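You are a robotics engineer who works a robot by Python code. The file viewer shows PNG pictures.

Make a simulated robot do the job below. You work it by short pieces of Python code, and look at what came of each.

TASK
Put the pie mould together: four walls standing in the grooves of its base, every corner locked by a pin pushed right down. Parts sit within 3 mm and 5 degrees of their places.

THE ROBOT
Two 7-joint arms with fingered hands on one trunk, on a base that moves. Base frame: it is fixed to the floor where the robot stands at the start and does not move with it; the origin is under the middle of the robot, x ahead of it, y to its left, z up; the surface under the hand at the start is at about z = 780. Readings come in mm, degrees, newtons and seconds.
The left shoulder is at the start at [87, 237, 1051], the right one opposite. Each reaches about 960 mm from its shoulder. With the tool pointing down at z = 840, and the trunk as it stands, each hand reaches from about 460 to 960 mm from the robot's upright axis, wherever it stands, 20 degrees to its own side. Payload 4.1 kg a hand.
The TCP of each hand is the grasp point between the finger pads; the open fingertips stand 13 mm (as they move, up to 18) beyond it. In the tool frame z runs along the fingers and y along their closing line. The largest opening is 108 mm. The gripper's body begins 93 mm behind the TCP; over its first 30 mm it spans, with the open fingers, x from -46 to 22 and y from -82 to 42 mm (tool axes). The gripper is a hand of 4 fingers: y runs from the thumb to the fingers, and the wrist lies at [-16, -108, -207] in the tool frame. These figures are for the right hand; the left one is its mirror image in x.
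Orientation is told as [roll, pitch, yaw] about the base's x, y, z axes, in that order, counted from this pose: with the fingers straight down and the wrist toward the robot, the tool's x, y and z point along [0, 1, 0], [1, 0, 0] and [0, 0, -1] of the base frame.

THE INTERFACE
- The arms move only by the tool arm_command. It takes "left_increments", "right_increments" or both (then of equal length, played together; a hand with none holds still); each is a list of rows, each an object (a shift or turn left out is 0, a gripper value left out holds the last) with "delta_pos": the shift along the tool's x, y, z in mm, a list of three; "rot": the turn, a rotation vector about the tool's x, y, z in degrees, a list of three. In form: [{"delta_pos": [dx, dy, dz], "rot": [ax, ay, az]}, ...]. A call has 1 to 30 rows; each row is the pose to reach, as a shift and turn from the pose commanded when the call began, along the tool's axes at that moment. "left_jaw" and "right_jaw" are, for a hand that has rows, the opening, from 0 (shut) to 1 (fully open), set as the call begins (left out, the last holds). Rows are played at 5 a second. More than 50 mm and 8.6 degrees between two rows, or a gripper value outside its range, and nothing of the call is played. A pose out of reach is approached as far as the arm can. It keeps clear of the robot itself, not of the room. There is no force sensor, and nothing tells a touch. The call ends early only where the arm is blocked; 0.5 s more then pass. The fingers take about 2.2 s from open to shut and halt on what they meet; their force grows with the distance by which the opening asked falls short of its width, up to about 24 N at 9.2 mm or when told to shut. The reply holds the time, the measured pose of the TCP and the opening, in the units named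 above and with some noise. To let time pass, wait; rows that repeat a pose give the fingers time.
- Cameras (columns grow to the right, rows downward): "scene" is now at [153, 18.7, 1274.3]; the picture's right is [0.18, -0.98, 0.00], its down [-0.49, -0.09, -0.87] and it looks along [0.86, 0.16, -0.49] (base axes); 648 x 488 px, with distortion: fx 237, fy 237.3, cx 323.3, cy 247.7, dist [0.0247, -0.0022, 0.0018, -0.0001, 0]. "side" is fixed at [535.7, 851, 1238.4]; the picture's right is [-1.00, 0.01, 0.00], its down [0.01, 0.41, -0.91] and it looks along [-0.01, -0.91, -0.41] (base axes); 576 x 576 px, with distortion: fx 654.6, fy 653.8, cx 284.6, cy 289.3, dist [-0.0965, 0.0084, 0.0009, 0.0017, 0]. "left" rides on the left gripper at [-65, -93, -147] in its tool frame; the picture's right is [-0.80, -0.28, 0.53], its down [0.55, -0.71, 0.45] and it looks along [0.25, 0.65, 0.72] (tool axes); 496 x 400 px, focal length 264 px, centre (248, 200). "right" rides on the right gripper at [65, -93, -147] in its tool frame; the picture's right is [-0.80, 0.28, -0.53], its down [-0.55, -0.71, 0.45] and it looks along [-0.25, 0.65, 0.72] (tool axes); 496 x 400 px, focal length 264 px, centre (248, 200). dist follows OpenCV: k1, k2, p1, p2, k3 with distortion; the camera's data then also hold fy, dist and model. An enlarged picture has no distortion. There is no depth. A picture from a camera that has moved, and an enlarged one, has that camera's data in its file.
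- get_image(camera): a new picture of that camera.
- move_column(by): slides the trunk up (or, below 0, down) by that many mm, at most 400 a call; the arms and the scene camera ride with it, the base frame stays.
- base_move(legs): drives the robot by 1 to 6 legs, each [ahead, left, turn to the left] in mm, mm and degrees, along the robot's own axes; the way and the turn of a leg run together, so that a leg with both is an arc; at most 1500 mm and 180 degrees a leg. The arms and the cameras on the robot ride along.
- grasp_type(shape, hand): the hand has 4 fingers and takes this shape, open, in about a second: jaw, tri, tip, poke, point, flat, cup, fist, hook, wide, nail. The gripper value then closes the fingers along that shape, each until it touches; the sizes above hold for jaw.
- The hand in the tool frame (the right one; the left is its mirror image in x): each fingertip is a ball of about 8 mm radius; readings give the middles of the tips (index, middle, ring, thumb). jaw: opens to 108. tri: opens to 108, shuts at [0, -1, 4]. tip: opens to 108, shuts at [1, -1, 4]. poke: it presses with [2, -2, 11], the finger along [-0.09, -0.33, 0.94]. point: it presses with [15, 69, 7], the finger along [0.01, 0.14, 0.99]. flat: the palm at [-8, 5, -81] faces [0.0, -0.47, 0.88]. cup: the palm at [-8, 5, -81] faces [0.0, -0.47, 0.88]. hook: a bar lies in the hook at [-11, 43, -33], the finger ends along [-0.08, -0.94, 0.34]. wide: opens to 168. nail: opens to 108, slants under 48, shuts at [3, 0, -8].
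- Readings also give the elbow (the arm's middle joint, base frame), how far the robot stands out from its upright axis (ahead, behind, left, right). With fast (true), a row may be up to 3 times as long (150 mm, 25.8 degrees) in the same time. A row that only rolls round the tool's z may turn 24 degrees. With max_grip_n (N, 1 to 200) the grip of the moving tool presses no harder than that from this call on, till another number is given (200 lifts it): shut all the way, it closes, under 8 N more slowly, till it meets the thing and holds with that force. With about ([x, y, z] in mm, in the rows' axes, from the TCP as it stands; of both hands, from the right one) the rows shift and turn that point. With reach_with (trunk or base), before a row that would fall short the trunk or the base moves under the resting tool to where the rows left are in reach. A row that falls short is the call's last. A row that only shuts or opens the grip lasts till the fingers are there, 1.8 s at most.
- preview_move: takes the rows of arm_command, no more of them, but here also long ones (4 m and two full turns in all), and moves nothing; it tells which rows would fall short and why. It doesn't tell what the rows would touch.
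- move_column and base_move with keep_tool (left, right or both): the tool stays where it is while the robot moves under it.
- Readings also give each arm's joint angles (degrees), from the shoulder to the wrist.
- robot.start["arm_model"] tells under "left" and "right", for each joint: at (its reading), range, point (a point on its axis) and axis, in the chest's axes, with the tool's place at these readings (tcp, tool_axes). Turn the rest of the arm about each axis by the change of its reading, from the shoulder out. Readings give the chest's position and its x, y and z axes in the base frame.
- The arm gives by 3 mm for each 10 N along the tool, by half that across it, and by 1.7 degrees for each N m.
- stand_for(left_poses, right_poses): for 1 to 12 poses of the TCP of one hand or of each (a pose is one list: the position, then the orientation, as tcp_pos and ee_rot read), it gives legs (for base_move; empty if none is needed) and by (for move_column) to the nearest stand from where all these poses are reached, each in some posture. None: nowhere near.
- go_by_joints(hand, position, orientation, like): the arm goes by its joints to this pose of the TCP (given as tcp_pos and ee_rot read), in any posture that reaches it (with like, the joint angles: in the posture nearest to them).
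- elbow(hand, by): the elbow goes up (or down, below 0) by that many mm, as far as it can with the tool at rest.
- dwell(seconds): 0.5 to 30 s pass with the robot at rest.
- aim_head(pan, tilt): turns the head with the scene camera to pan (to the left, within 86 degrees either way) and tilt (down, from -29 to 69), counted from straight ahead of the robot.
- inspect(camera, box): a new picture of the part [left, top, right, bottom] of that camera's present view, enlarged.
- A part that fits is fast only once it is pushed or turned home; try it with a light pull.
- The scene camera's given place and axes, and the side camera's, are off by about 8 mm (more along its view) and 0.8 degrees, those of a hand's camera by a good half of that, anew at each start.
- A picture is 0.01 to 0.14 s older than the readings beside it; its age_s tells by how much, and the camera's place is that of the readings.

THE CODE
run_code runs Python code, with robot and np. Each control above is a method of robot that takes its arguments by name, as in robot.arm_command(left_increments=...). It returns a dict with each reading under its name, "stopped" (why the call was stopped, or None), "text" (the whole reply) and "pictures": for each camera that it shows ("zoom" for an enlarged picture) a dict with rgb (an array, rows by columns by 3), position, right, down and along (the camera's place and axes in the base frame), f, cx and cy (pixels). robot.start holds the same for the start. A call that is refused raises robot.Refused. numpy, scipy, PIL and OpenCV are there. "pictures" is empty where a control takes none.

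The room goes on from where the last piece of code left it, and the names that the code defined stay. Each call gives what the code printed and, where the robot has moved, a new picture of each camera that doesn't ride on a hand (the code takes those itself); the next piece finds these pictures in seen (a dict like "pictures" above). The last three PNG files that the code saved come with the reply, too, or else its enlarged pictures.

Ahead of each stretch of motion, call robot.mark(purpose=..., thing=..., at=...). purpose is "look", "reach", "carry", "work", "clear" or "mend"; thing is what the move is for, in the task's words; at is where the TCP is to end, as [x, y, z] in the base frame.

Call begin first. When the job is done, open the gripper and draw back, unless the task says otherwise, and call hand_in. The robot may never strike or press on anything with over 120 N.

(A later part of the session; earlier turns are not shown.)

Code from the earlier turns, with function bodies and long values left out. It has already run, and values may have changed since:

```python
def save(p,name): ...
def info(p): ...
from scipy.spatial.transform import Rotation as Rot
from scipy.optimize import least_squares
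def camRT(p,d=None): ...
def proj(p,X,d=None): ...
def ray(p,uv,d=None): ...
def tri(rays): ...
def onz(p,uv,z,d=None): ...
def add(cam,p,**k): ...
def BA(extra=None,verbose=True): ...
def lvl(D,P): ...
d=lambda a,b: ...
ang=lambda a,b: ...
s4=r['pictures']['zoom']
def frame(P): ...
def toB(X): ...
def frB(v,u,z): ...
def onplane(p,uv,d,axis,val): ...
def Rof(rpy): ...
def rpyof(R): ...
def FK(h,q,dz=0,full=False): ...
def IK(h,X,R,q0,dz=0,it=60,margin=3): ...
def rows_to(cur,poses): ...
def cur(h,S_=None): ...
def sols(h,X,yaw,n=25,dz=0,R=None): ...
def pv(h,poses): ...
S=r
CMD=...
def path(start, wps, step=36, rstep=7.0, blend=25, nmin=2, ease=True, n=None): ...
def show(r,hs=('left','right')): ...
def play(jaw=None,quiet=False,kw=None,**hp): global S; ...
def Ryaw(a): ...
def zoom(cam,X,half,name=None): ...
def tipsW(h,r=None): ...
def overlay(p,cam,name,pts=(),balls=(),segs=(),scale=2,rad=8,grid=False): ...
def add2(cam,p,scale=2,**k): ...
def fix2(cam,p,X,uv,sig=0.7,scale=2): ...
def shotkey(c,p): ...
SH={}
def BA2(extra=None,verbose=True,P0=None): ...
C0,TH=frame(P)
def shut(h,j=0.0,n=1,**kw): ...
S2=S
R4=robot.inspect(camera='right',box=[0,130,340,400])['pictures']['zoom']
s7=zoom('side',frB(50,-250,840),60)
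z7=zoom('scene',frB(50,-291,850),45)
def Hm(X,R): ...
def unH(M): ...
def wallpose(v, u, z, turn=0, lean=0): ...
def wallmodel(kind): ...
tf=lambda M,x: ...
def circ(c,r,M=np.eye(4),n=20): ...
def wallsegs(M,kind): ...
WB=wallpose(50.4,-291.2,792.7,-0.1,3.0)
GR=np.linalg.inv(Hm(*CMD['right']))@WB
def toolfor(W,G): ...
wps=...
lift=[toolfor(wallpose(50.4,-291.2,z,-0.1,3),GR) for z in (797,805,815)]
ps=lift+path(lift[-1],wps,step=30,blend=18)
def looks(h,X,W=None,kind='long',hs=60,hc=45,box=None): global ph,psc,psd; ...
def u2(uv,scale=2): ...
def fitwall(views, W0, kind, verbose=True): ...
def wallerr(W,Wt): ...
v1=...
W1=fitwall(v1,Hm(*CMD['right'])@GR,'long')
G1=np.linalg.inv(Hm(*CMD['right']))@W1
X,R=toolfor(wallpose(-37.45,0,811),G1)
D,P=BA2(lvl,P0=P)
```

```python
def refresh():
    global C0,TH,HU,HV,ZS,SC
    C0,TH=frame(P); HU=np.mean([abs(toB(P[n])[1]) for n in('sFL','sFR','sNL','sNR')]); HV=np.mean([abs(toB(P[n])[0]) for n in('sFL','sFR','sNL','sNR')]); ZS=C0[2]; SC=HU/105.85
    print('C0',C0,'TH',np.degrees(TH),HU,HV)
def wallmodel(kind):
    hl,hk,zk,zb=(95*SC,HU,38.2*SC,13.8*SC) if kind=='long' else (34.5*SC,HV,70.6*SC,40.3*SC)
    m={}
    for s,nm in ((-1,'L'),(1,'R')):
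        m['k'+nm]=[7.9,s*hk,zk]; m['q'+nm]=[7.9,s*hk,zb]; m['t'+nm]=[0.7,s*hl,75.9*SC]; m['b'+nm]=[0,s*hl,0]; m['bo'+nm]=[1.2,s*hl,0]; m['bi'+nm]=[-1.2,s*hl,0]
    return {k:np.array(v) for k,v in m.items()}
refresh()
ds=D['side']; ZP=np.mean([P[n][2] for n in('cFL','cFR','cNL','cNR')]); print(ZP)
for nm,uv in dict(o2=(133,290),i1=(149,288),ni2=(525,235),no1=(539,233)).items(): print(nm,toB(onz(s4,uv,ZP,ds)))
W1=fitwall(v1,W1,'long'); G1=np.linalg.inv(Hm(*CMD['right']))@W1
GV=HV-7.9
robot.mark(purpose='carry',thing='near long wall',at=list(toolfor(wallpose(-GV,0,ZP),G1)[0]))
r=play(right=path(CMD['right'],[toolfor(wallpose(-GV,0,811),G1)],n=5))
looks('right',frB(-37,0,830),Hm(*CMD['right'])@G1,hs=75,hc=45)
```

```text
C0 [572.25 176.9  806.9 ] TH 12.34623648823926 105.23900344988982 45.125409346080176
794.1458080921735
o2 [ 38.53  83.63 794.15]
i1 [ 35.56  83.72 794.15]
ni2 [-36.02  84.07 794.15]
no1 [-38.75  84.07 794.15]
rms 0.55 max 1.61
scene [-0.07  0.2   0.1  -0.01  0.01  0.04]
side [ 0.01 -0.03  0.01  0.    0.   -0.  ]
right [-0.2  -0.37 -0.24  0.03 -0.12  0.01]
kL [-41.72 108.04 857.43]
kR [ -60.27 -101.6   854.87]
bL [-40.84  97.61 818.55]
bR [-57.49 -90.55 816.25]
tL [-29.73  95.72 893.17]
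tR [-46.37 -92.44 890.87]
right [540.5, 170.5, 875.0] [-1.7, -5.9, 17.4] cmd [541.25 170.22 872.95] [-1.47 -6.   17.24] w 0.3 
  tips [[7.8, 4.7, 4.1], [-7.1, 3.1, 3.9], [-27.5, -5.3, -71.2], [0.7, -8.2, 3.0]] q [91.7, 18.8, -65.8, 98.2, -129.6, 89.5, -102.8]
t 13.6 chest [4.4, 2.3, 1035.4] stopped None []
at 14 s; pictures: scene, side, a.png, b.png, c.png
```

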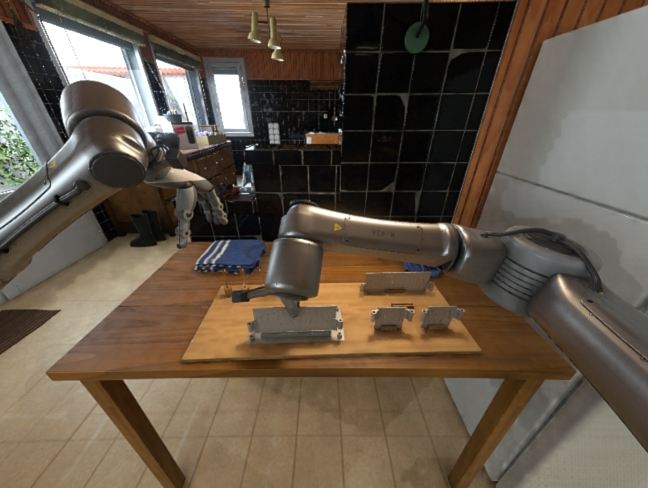

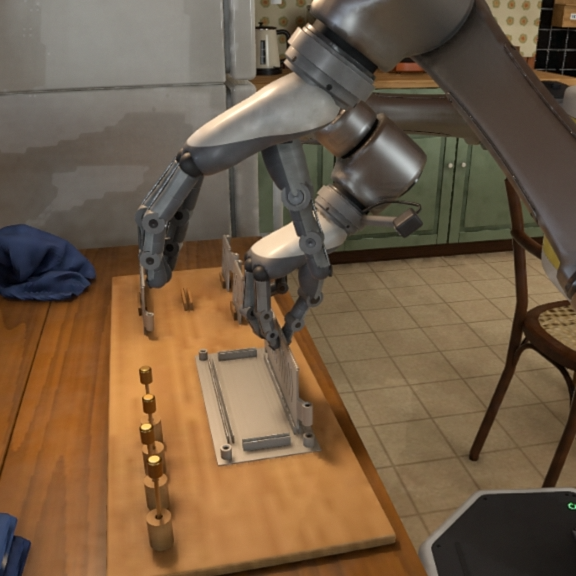

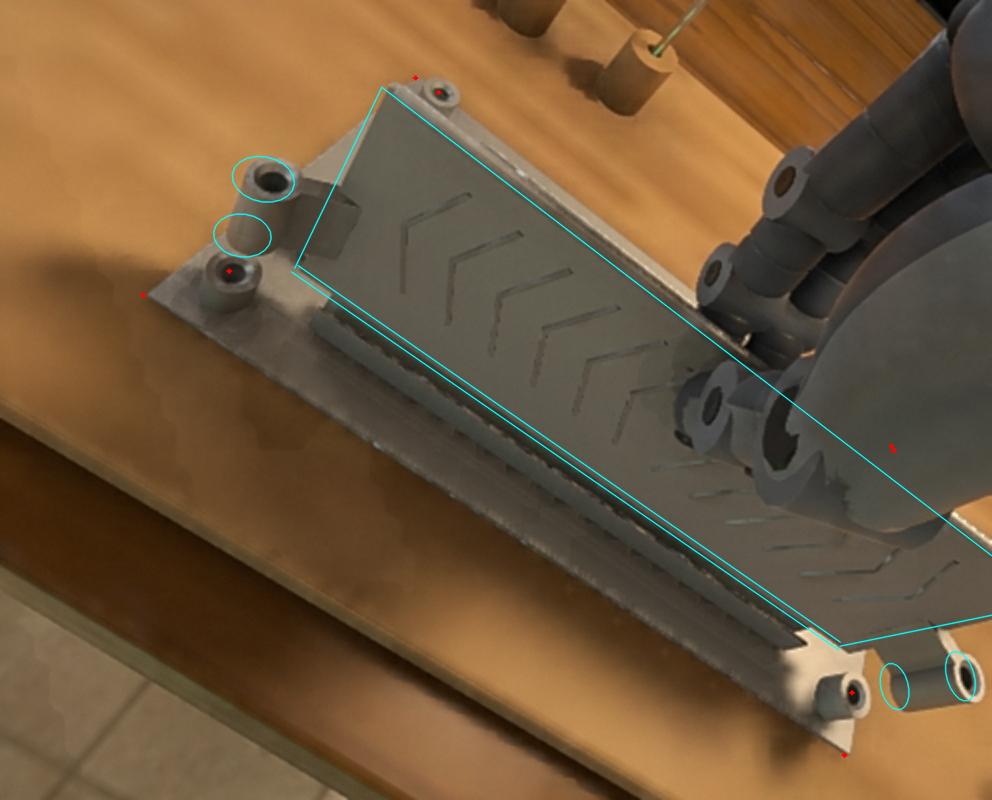

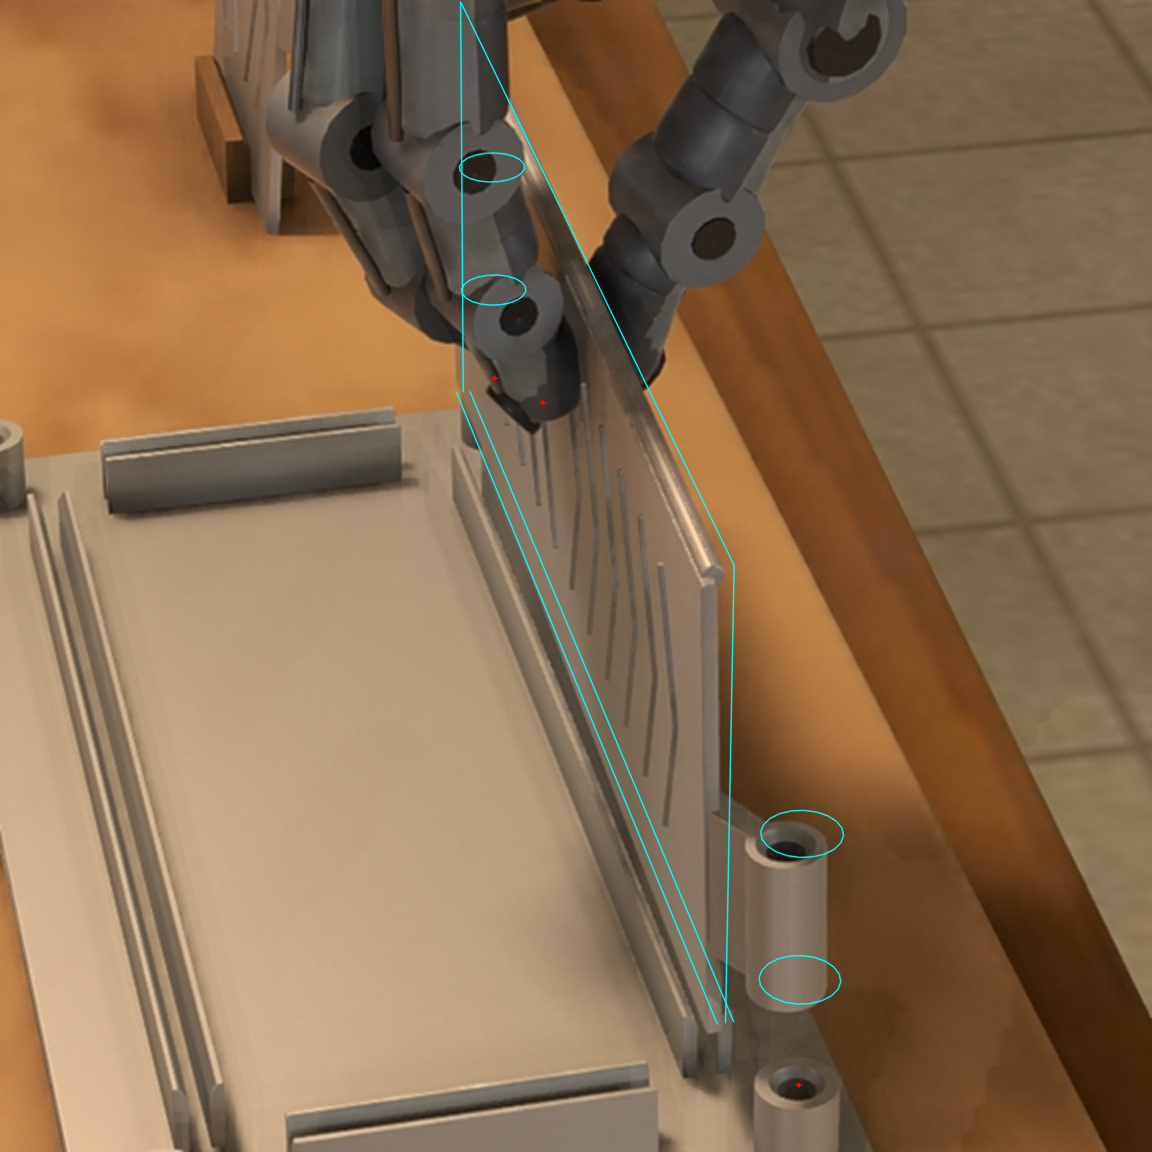

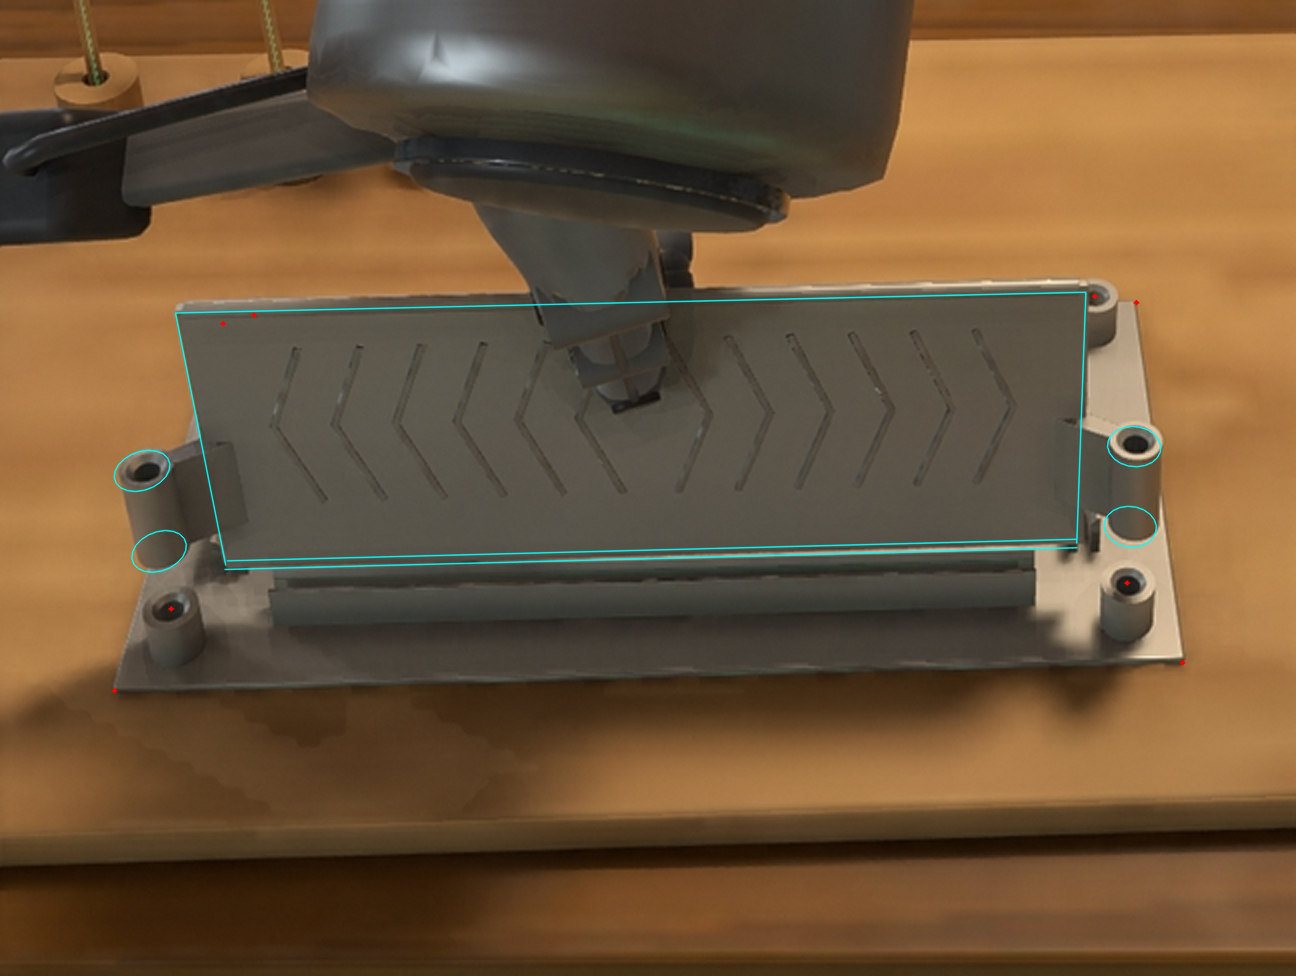

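```python
v2=[('scene',psc,dict(sNL=(170,609),sNR=(1127,582),cNL=(114,690),cNR=(1182,660),cFR=(1136,302)),dict(kL=(145,468),kR=(1136,442),tL=(180,308),tR=(1087,283),boL=(228,567),boR=(1078,544))),
('side',psd,dict(sNL=(798,1085)),dict(kL=(786,844),tL=(714,573),bL=(712,1030))),
('right',ph,dict(sFL=(440,93),sNL=(232,272),sNR=(855,695),cNL=(146,296),cNR=(850,753)),dict(kL=(272,179),kR=(968,676),tL=(394,88),boL=(301,270)))]
W2=fitwall(v2,Hm(*CMD['right'])@G1,'long'); print(wallerr(W2,wallpose(-GV,0,811)))
G2=np.linalg.inv(Hm(*CMD['right']))@W2
```

```text
rms 0.47 max 1.39
scene [-0.03  0.09  0.11 -0.01  0.02  0.03]
side [ 0.02 -0.03  0.01  0.    0.   -0.  ]
right [-0.28 -0.09  0.3   0.   -0.14  0.13]
kL [-43.01 104.88 847.62]
kR [ -44.78 -105.58  849.67]
bL [-35.67  93.66 809.65]
bR [-37.25 -95.23 811.49]
tL [-35.45  94.39 885.11]
tR [-37.03 -94.49 886.95]
(array([-0.77,  0.78, -0.43]), array([ 0.56, -0.7 , -0.48]))
at 14 s; pictures: none, as the robot has not moved
```

```python
r=play(right=[toolfor(wallpose(-GV,0,z),G2) for z in (809,807,803.5,799.5,796,ZP-0.5)])
looks('right',frB(-37,0,820),wallpose(-GV,0,ZP),hs=75,hc=45)
```

```text
right [537.3, 170.2, 867.4] [-0.6, -7.4, 17.9] cmd [539.71 170.1  856.08] [-0.98 -6.75 17.67] w 0.8 
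  tips [[7.8, 4.7, 4.1], [-10.1, 2.2, 3.3], [-27.5, -5.3, -71.2], [0.7, -8.2, 3.0]] q [90.7, 19.2, -66.5, 99.6, -131.5, 88.1, -101.5]
t 15.3 chest [3.2, 2.1, 1035.9] stopped None []
at 15 s; pictures: scene, side, a.png, b.png, c.png
```

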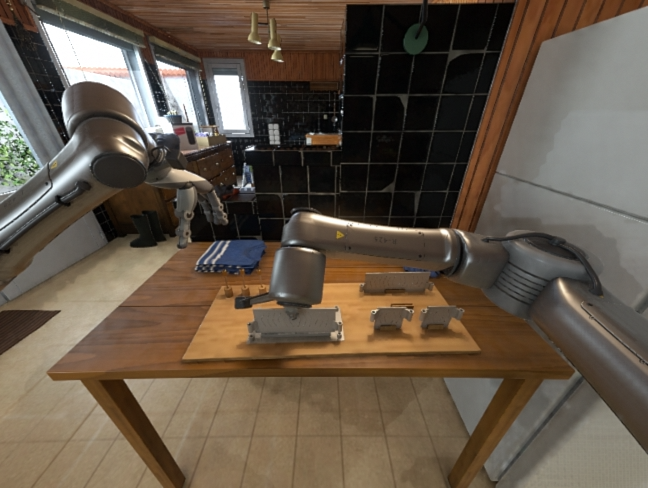

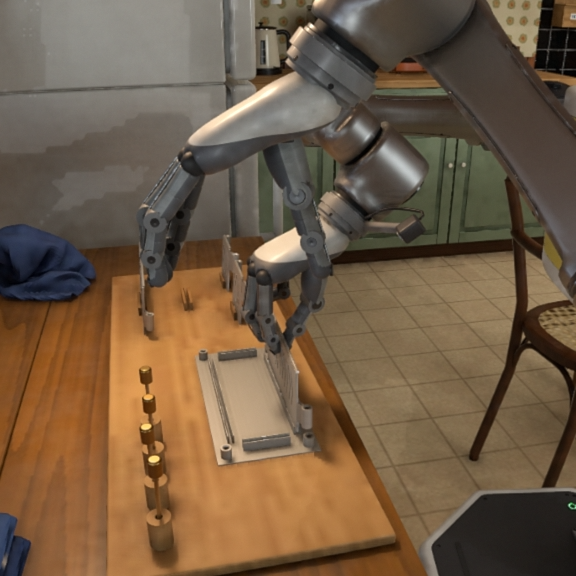

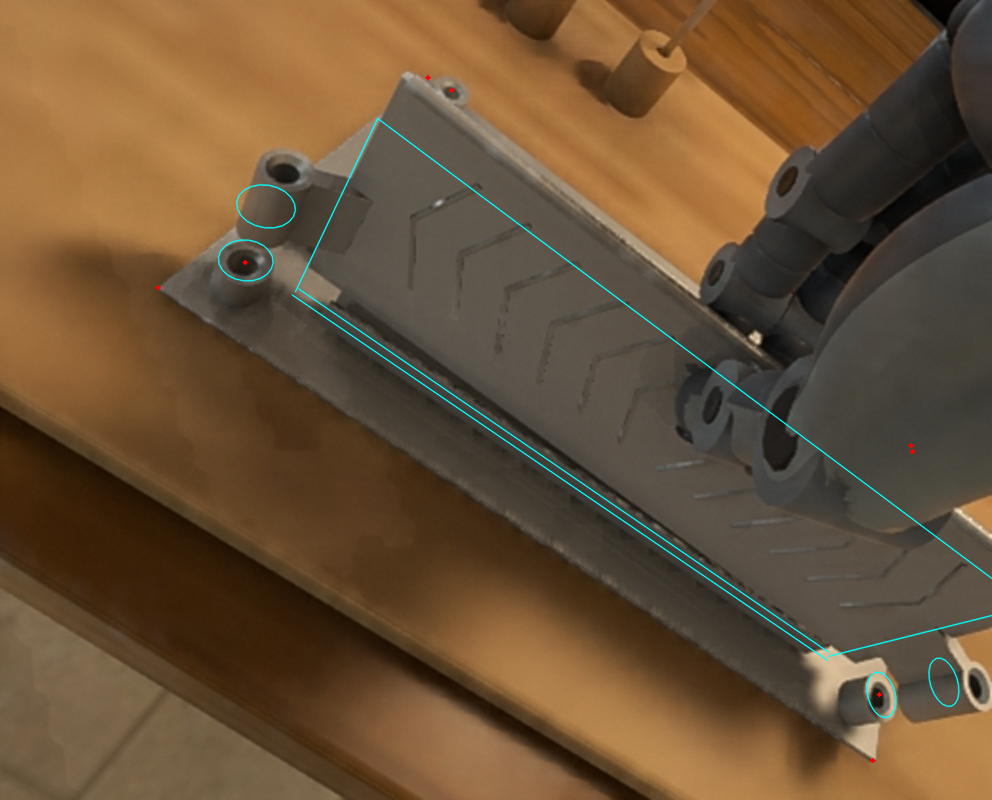

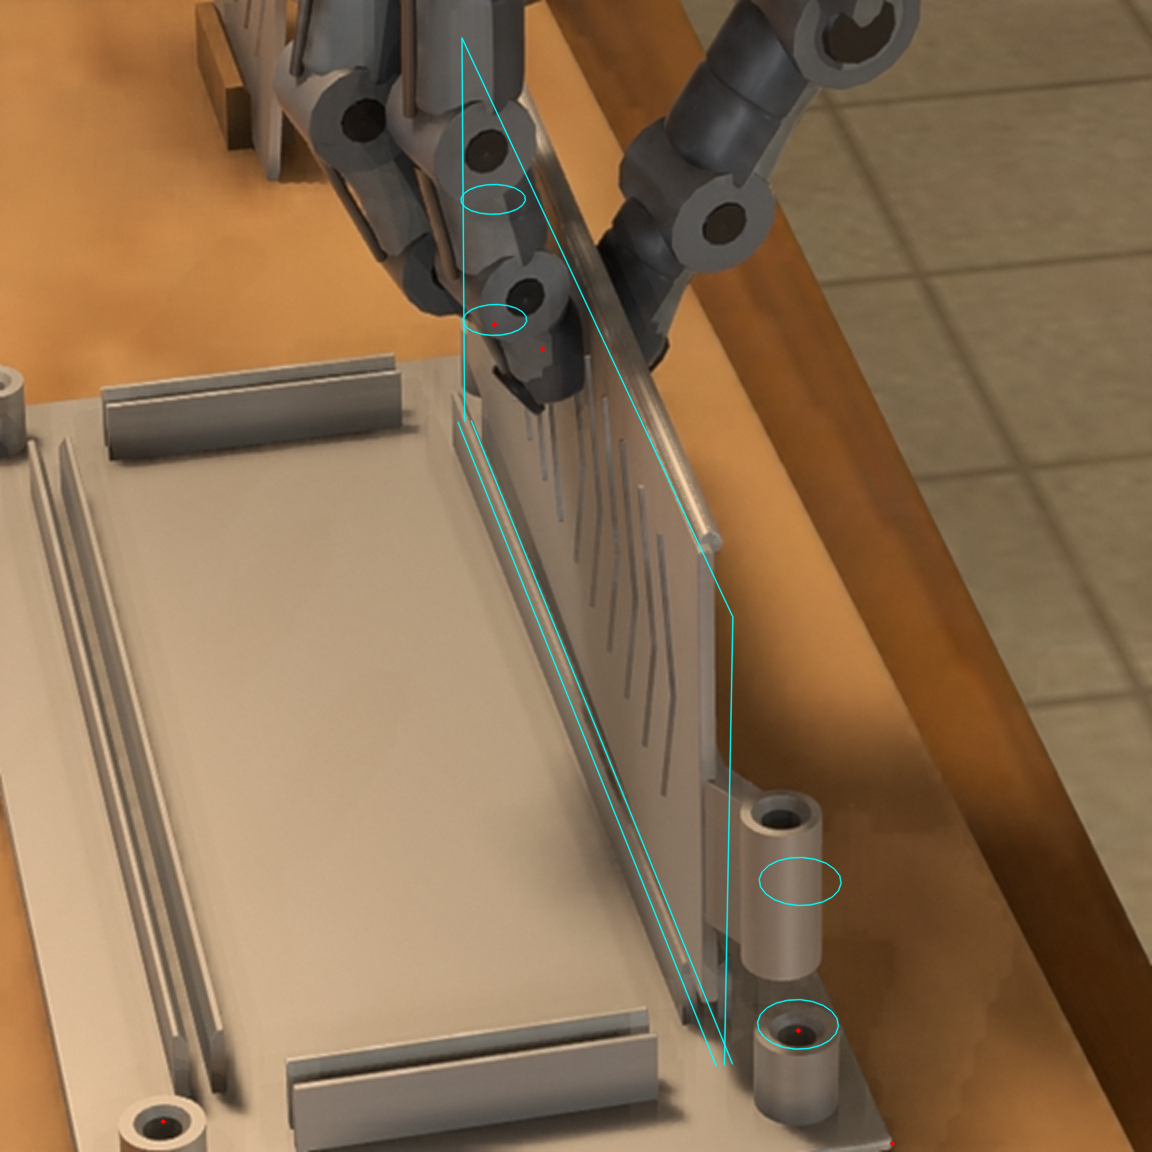

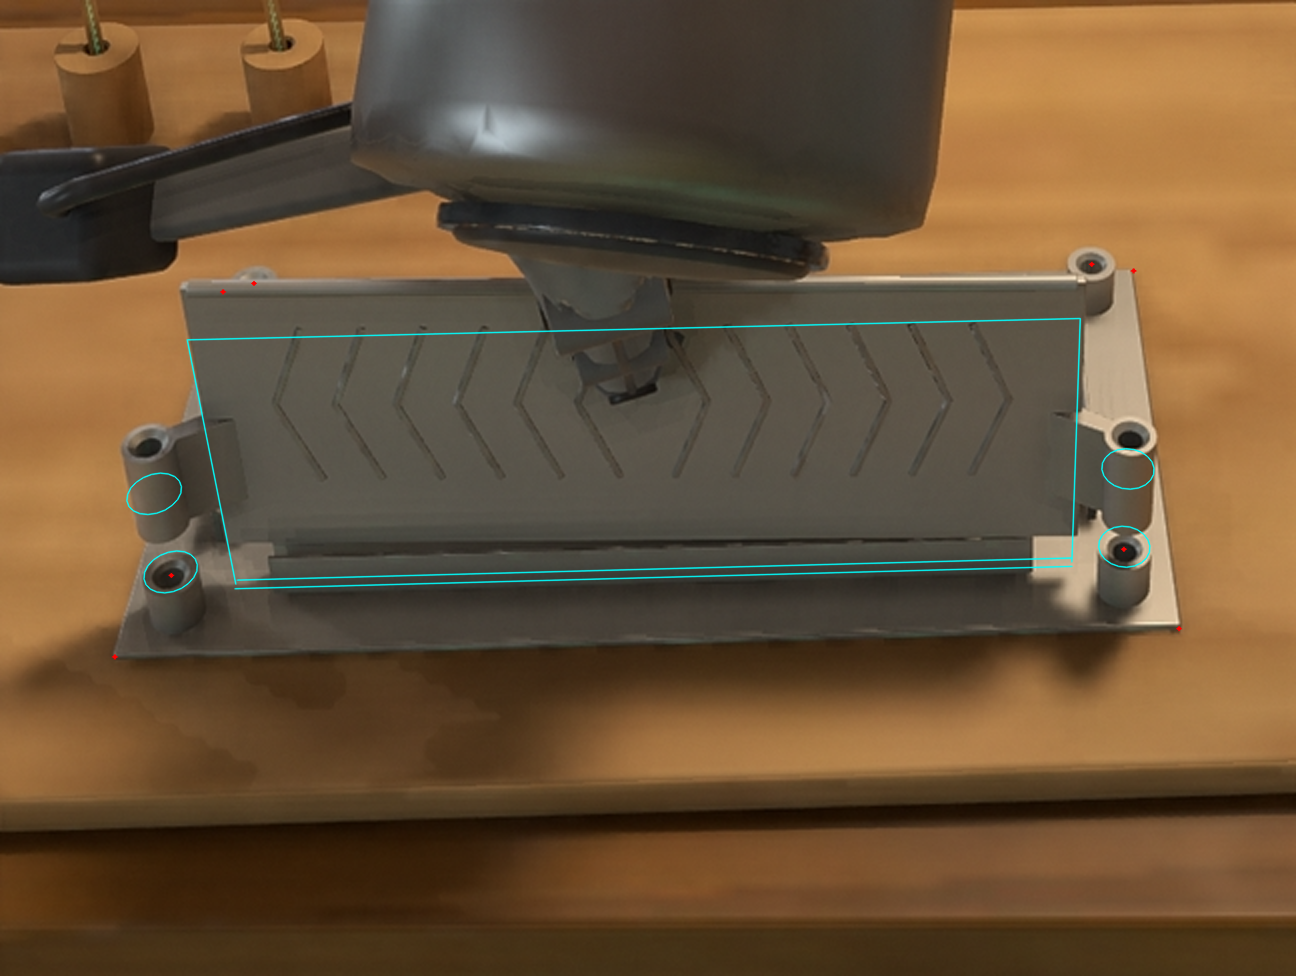

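```python
v3=[('scene',psc,dict(sNL=(170,575),sNR=(1123,548),cNL=(114,657),cNR=(1179,627),sFR=(1091,263)),dict(kL=(148,442),kR=(1131,436),tL=(185,287),tR=(1082,280),boR=(1073,535))),
('side',psd,dict(sFL=(162,1121),sNL=(796,1031)),dict(kL=(781,813),tL=(710,541),bL=(708,1001))),
('right',ph,dict(sFL=(452,91),sNL=(246,262),sNR=(881,697),cNL=(160,288),cNR=(877,759)),dict(kL=(286,170),kR=(978,686),tL=(408,77)))]
W3=fitwall(v3,Hm(*cur('right'))@G2,'long'); print(wallerr(W3,wallpose(-GV,0,805)))
for W_,S_ in ((W3,S),):
    print(np.linalg.inv(Hm(*cur('right',S_)))@W_)
print(G2)
```

```text
rms 0.44 max 1.32
scene [-0.02  0.11  0.06 -0.01  0.01  0.02]
side [ 0.05 -0.03  0.01  0.    0.01 -0.  ]
right [ 0.01 -0.08  0.27  0.03 -0.11  0.05]
kL [-42.37 105.19 844.05]
kR [ -47.22 -105.23  843.69]
bL [-35.07  94.29 805.98]
bR [-39.42 -94.56 805.65]
tL [-35.07  94.17 881.44]
tR [-39.42 -94.69 881.12]
(array([0.02, 0.13, 0.82]), array([-0.1 , -0.54, -1.32]))
[[ 0.12 -0.99 -0.01 -0.25]
 [-0.98 -0.12  0.14 -9.69]
 [-0.14 -0.   -0.99 60.85]
 [ 0.    0.    0.    1.  ]]
[[  0.09  -1.    -0.02   1.11]
 [ -0.99  -0.09   0.12 -11.31]
 [ -0.12   0.01  -0.99  61.52]
 [  0.     0.     0.     1.  ]]
at 15 s; pictures: none, as the robot has not moved
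```

```python
G3m=np.linalg.inv(Hm(*cur('right')))@W3
off=np.array([-0.8,0.3,1.8])
def cmdfor(W,Gm,off): 
    X,R=toolfor(W,Gm); return X-off,R
robot.mark(purpose='mend',thing='near long wall',at=list(cmdfor(wallpose(-GV,0,ZP),G3m,off)[0]))
r=play(right=path(CMD['right'],[cmdfor(wallpose(-GV,0,806.5),G3m,off)],n=3))
looks('right',frB(-37,0,820),wallpose(-GV,0,806.5),hs=75,hc=45)
```

```text
right [537.3, 169.2, 869.1] [-0.8, -7.9, 19.4] cmd [537.48 170.05 866.3 ] [-0.76 -7.92 19.24] w 0.3 
  tips [[8.4, 6.4, 4.6], [-10.1, 2.2, 3.3], [-27.5, -5.3, -71.2], [0.7, -8.2, 3.0]] q [90.9, 19.9, -66.5, 101.1, -131.5, 87.5, -102.0]
t 16.4 chest [4.8, 2.7, 1035.6] stopped None []
at 16 s; pictures: scene, side, a.png, b.png, c.png
```

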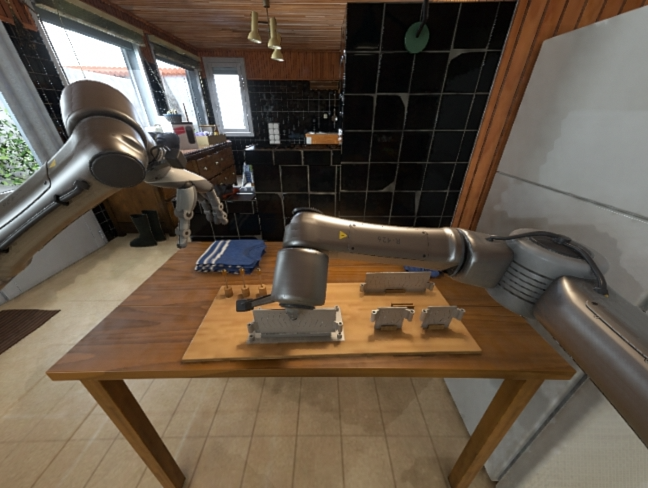

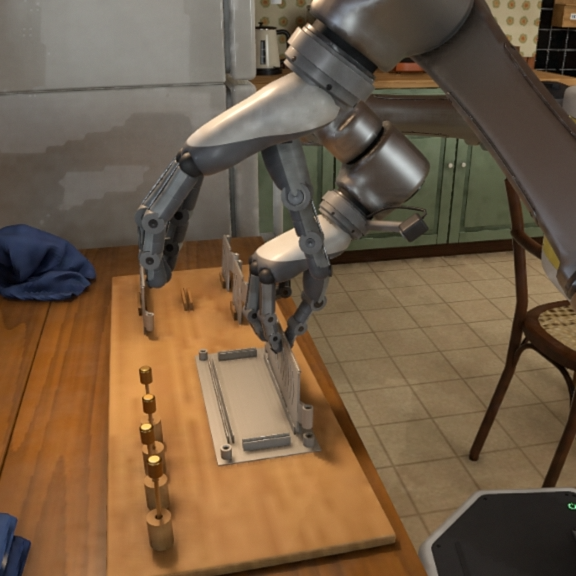

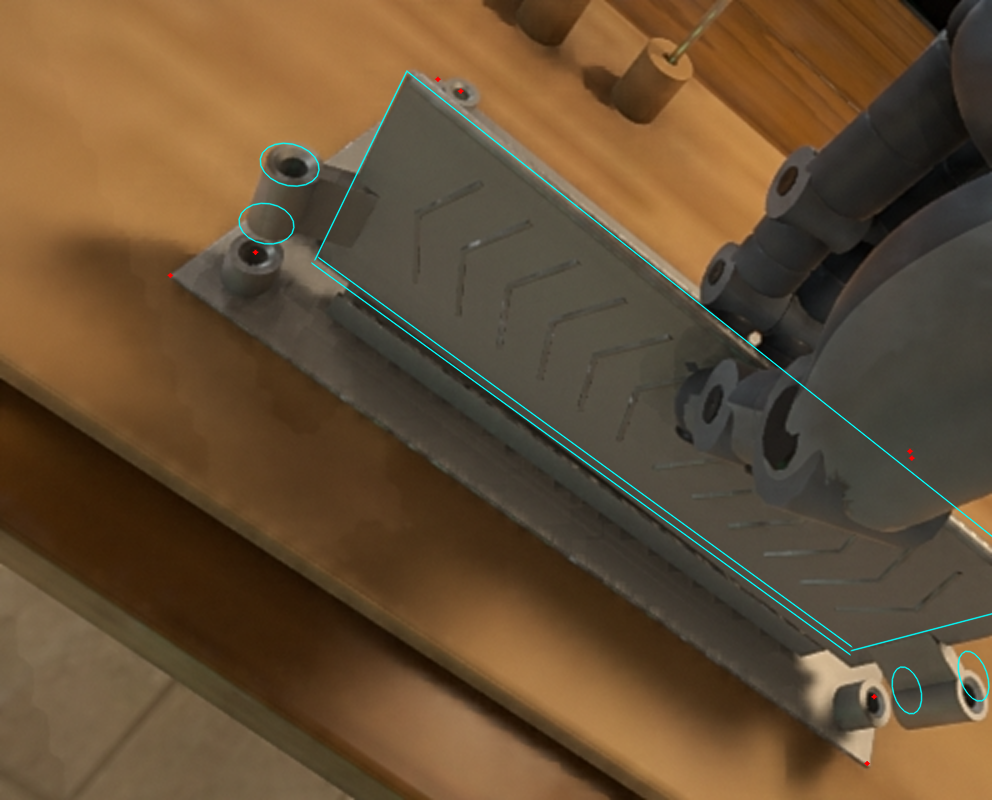

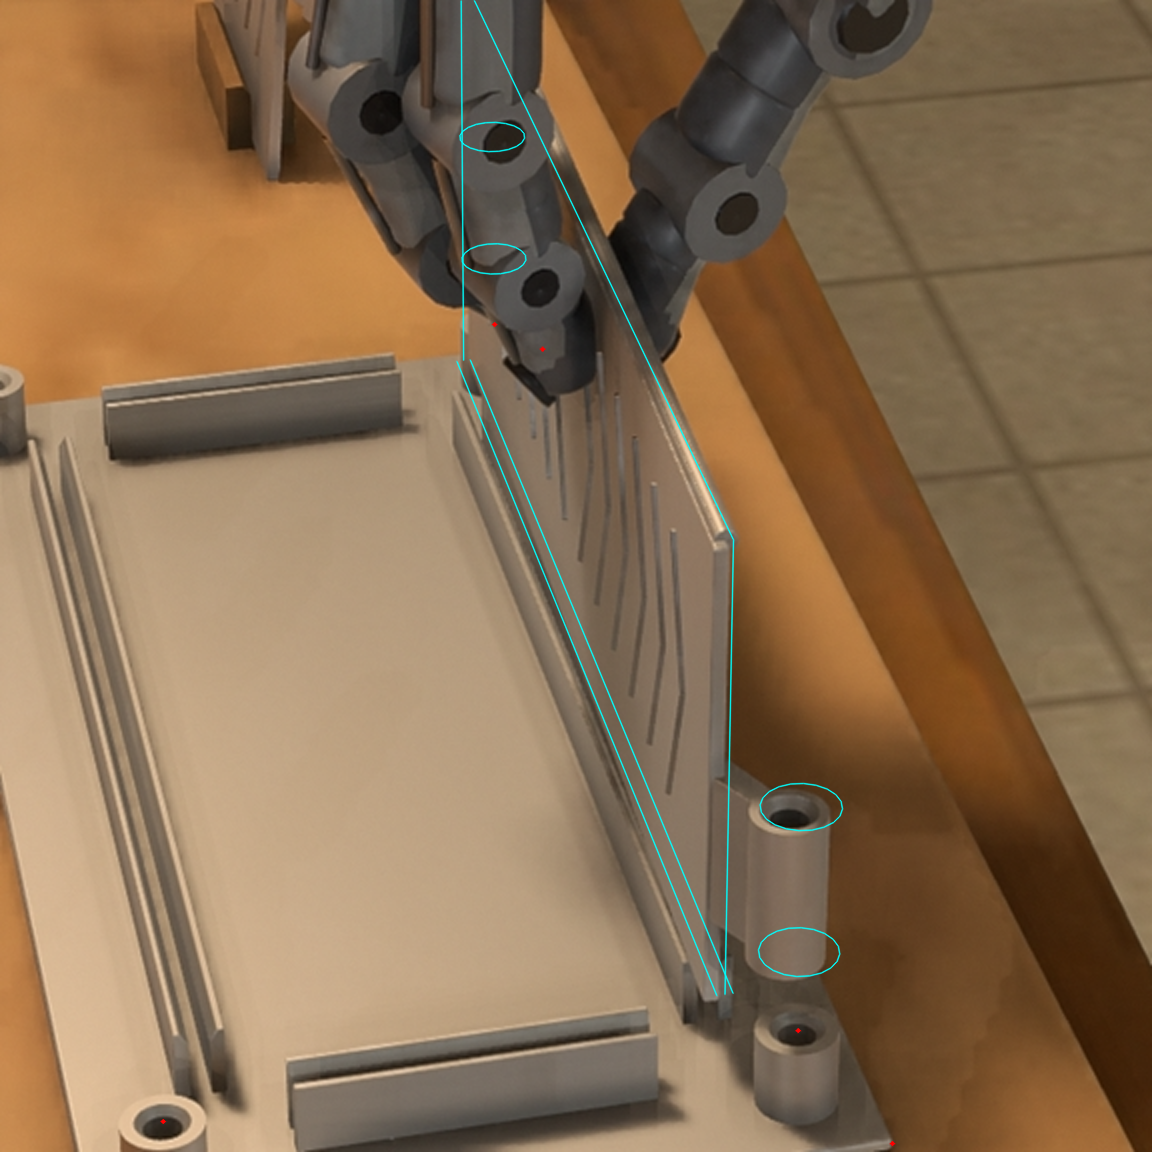

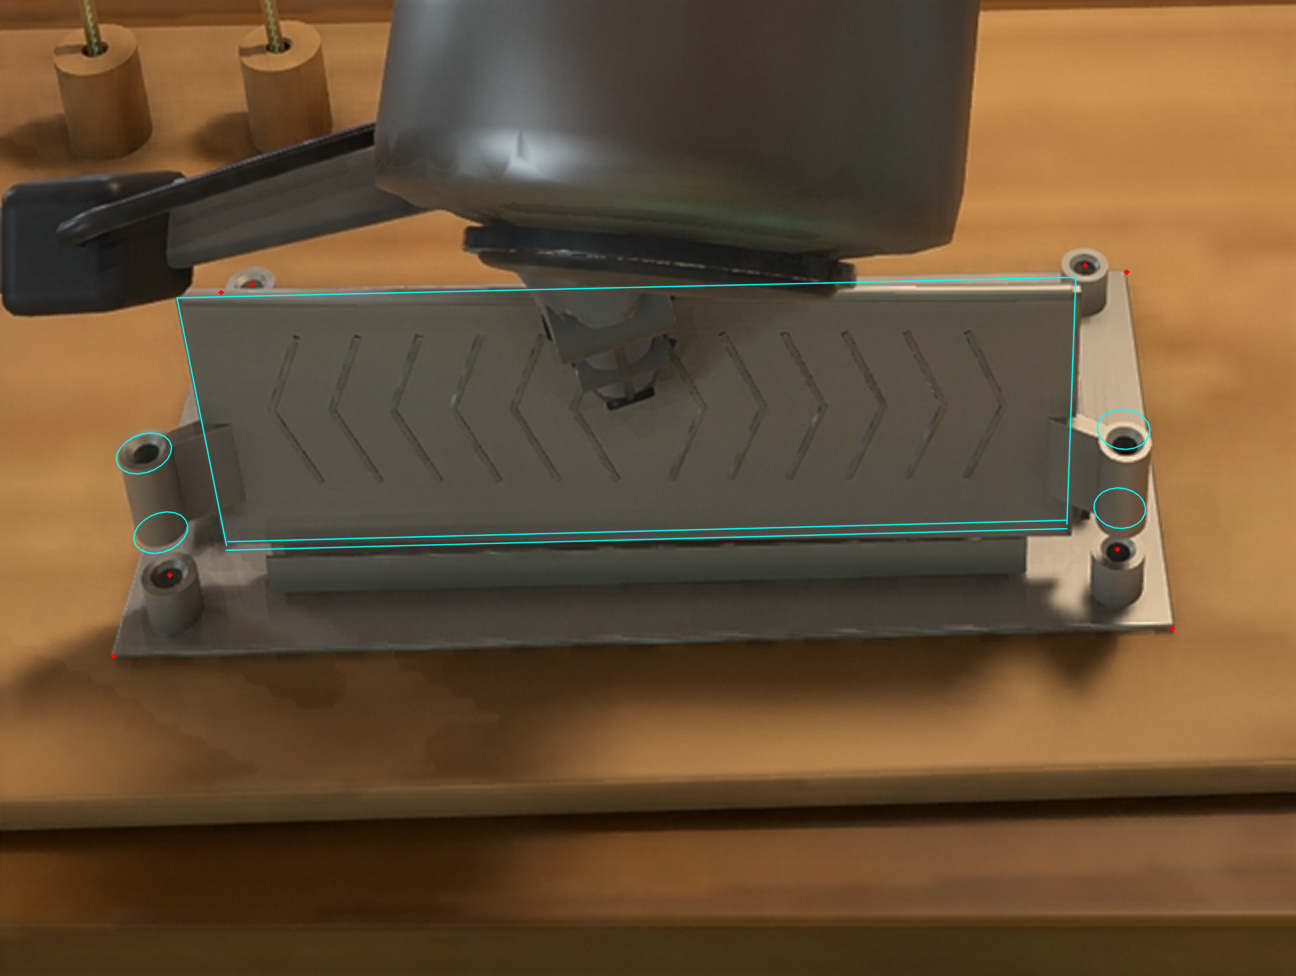

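```python
v4=[('scene',psc,dict(sNL=(169,575),sNR=(1117,550),cNL=(113,657),cNR=(1172,627),sFR=(1084,264)),dict(kL=(146,450),kR=(1124,441),tL=(182,296),tR=(1078,289),boR=(1070,535))),
('side',psd,dict(sFL=(162,1121),sNL=(796,1031)),dict(kL=(790,811),tL=(724,536),bL=(711,1000))),
('right',ph,dict(sFL=(461,94),sNL=(254,253),sNR=(875,703),cNL=(172,276),cNR=(868,766)),dict(kL=(292,165),kR=(973,696),tL=(411,74)))]
W4=fitwall(v4,Hm(*cur('right'))@G3m,'long'); print(wallerr(W4,wallpose(-GV,0,805)))
G4m=np.linalg.inv(Hm(*cur('right')))@W4; print(G4m)
for i in range(3):
    r=robot.get_image(camera='right'); print(r['pictures']['right']['position'],r['pictures']['right']['along'],[k for k in r])
```

```text
rms 0.53 max 1.88
scene [-0.01  0.01 -0.03 -0.01  0.01  0.03]
side [ 0.06 -0.01  0.01  0.    0.01 -0.  ]
right [ 0.12 -0.09  0.41  0.18 -0.09 -0.08]
kL [-43.74 105.07 843.96]
kR [ -48.58 -105.36  844.21]
bL [-35.66  94.04 806.09]
bR [-40.01 -94.81 806.31]
tL [-37.2   94.17 881.54]
tR [-41.55 -94.68 881.76]
(array([0.61, 0.38, 1.2 ]), array([ 0.08,  0.64, -1.32]))
[[  0.14  -0.99  -0.01   0.79]
 [ -0.98  -0.14   0.13 -10.7 ]
 [ -0.13  -0.01  -0.99  62.01]
 [  0.     0.     0.     1.  ]]
[ 408.2  196.3 1000.9] [ 0.78  0.   -0.62] ['stopped', 'text', 'taken', 'pictures']
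[ 408.2  196.3 1000.9] [ 0.78  0.   -0.62] ['stopped', 'text', 'taken', 'pictures']
[ 408.2  196.3 1000.9] [ 0.78  0.   -0.62] ['stopped', 'text', 'taken', 'pictures']
at 16 s; pictures: none, as the robot has not moved
```

```python
X,R=CMD['right']; r=play(right=[(X+frB(0.6,0,2.5)-frB(0,0,0),R)])
looks('right',frB(-37,0,820),wallpose(-GV,0,808),hs=75,hc=45)
```

```text
right [536.9, 169.4, 871.1] [-0.8, -7.8, 19.4] cmd [538.06 170.17 868.8 ] [-0.76 -7.92 19.24] w 0.5 
  tips [[8.4, 6.4, 4.6], [-9.7, 2.1, 3.8], [-27.5, -5.3, -71.2], [0.7, -8.2, 3.0]] q [91.0, 20.0, -66.4, 101.0, -131.3, 87.5, -102.1]
t 17.1 chest [4.9, 2.6, 1035.8] stopped None []
at 17 s; pictures: scene, side, a.png, b.png, c.png
```

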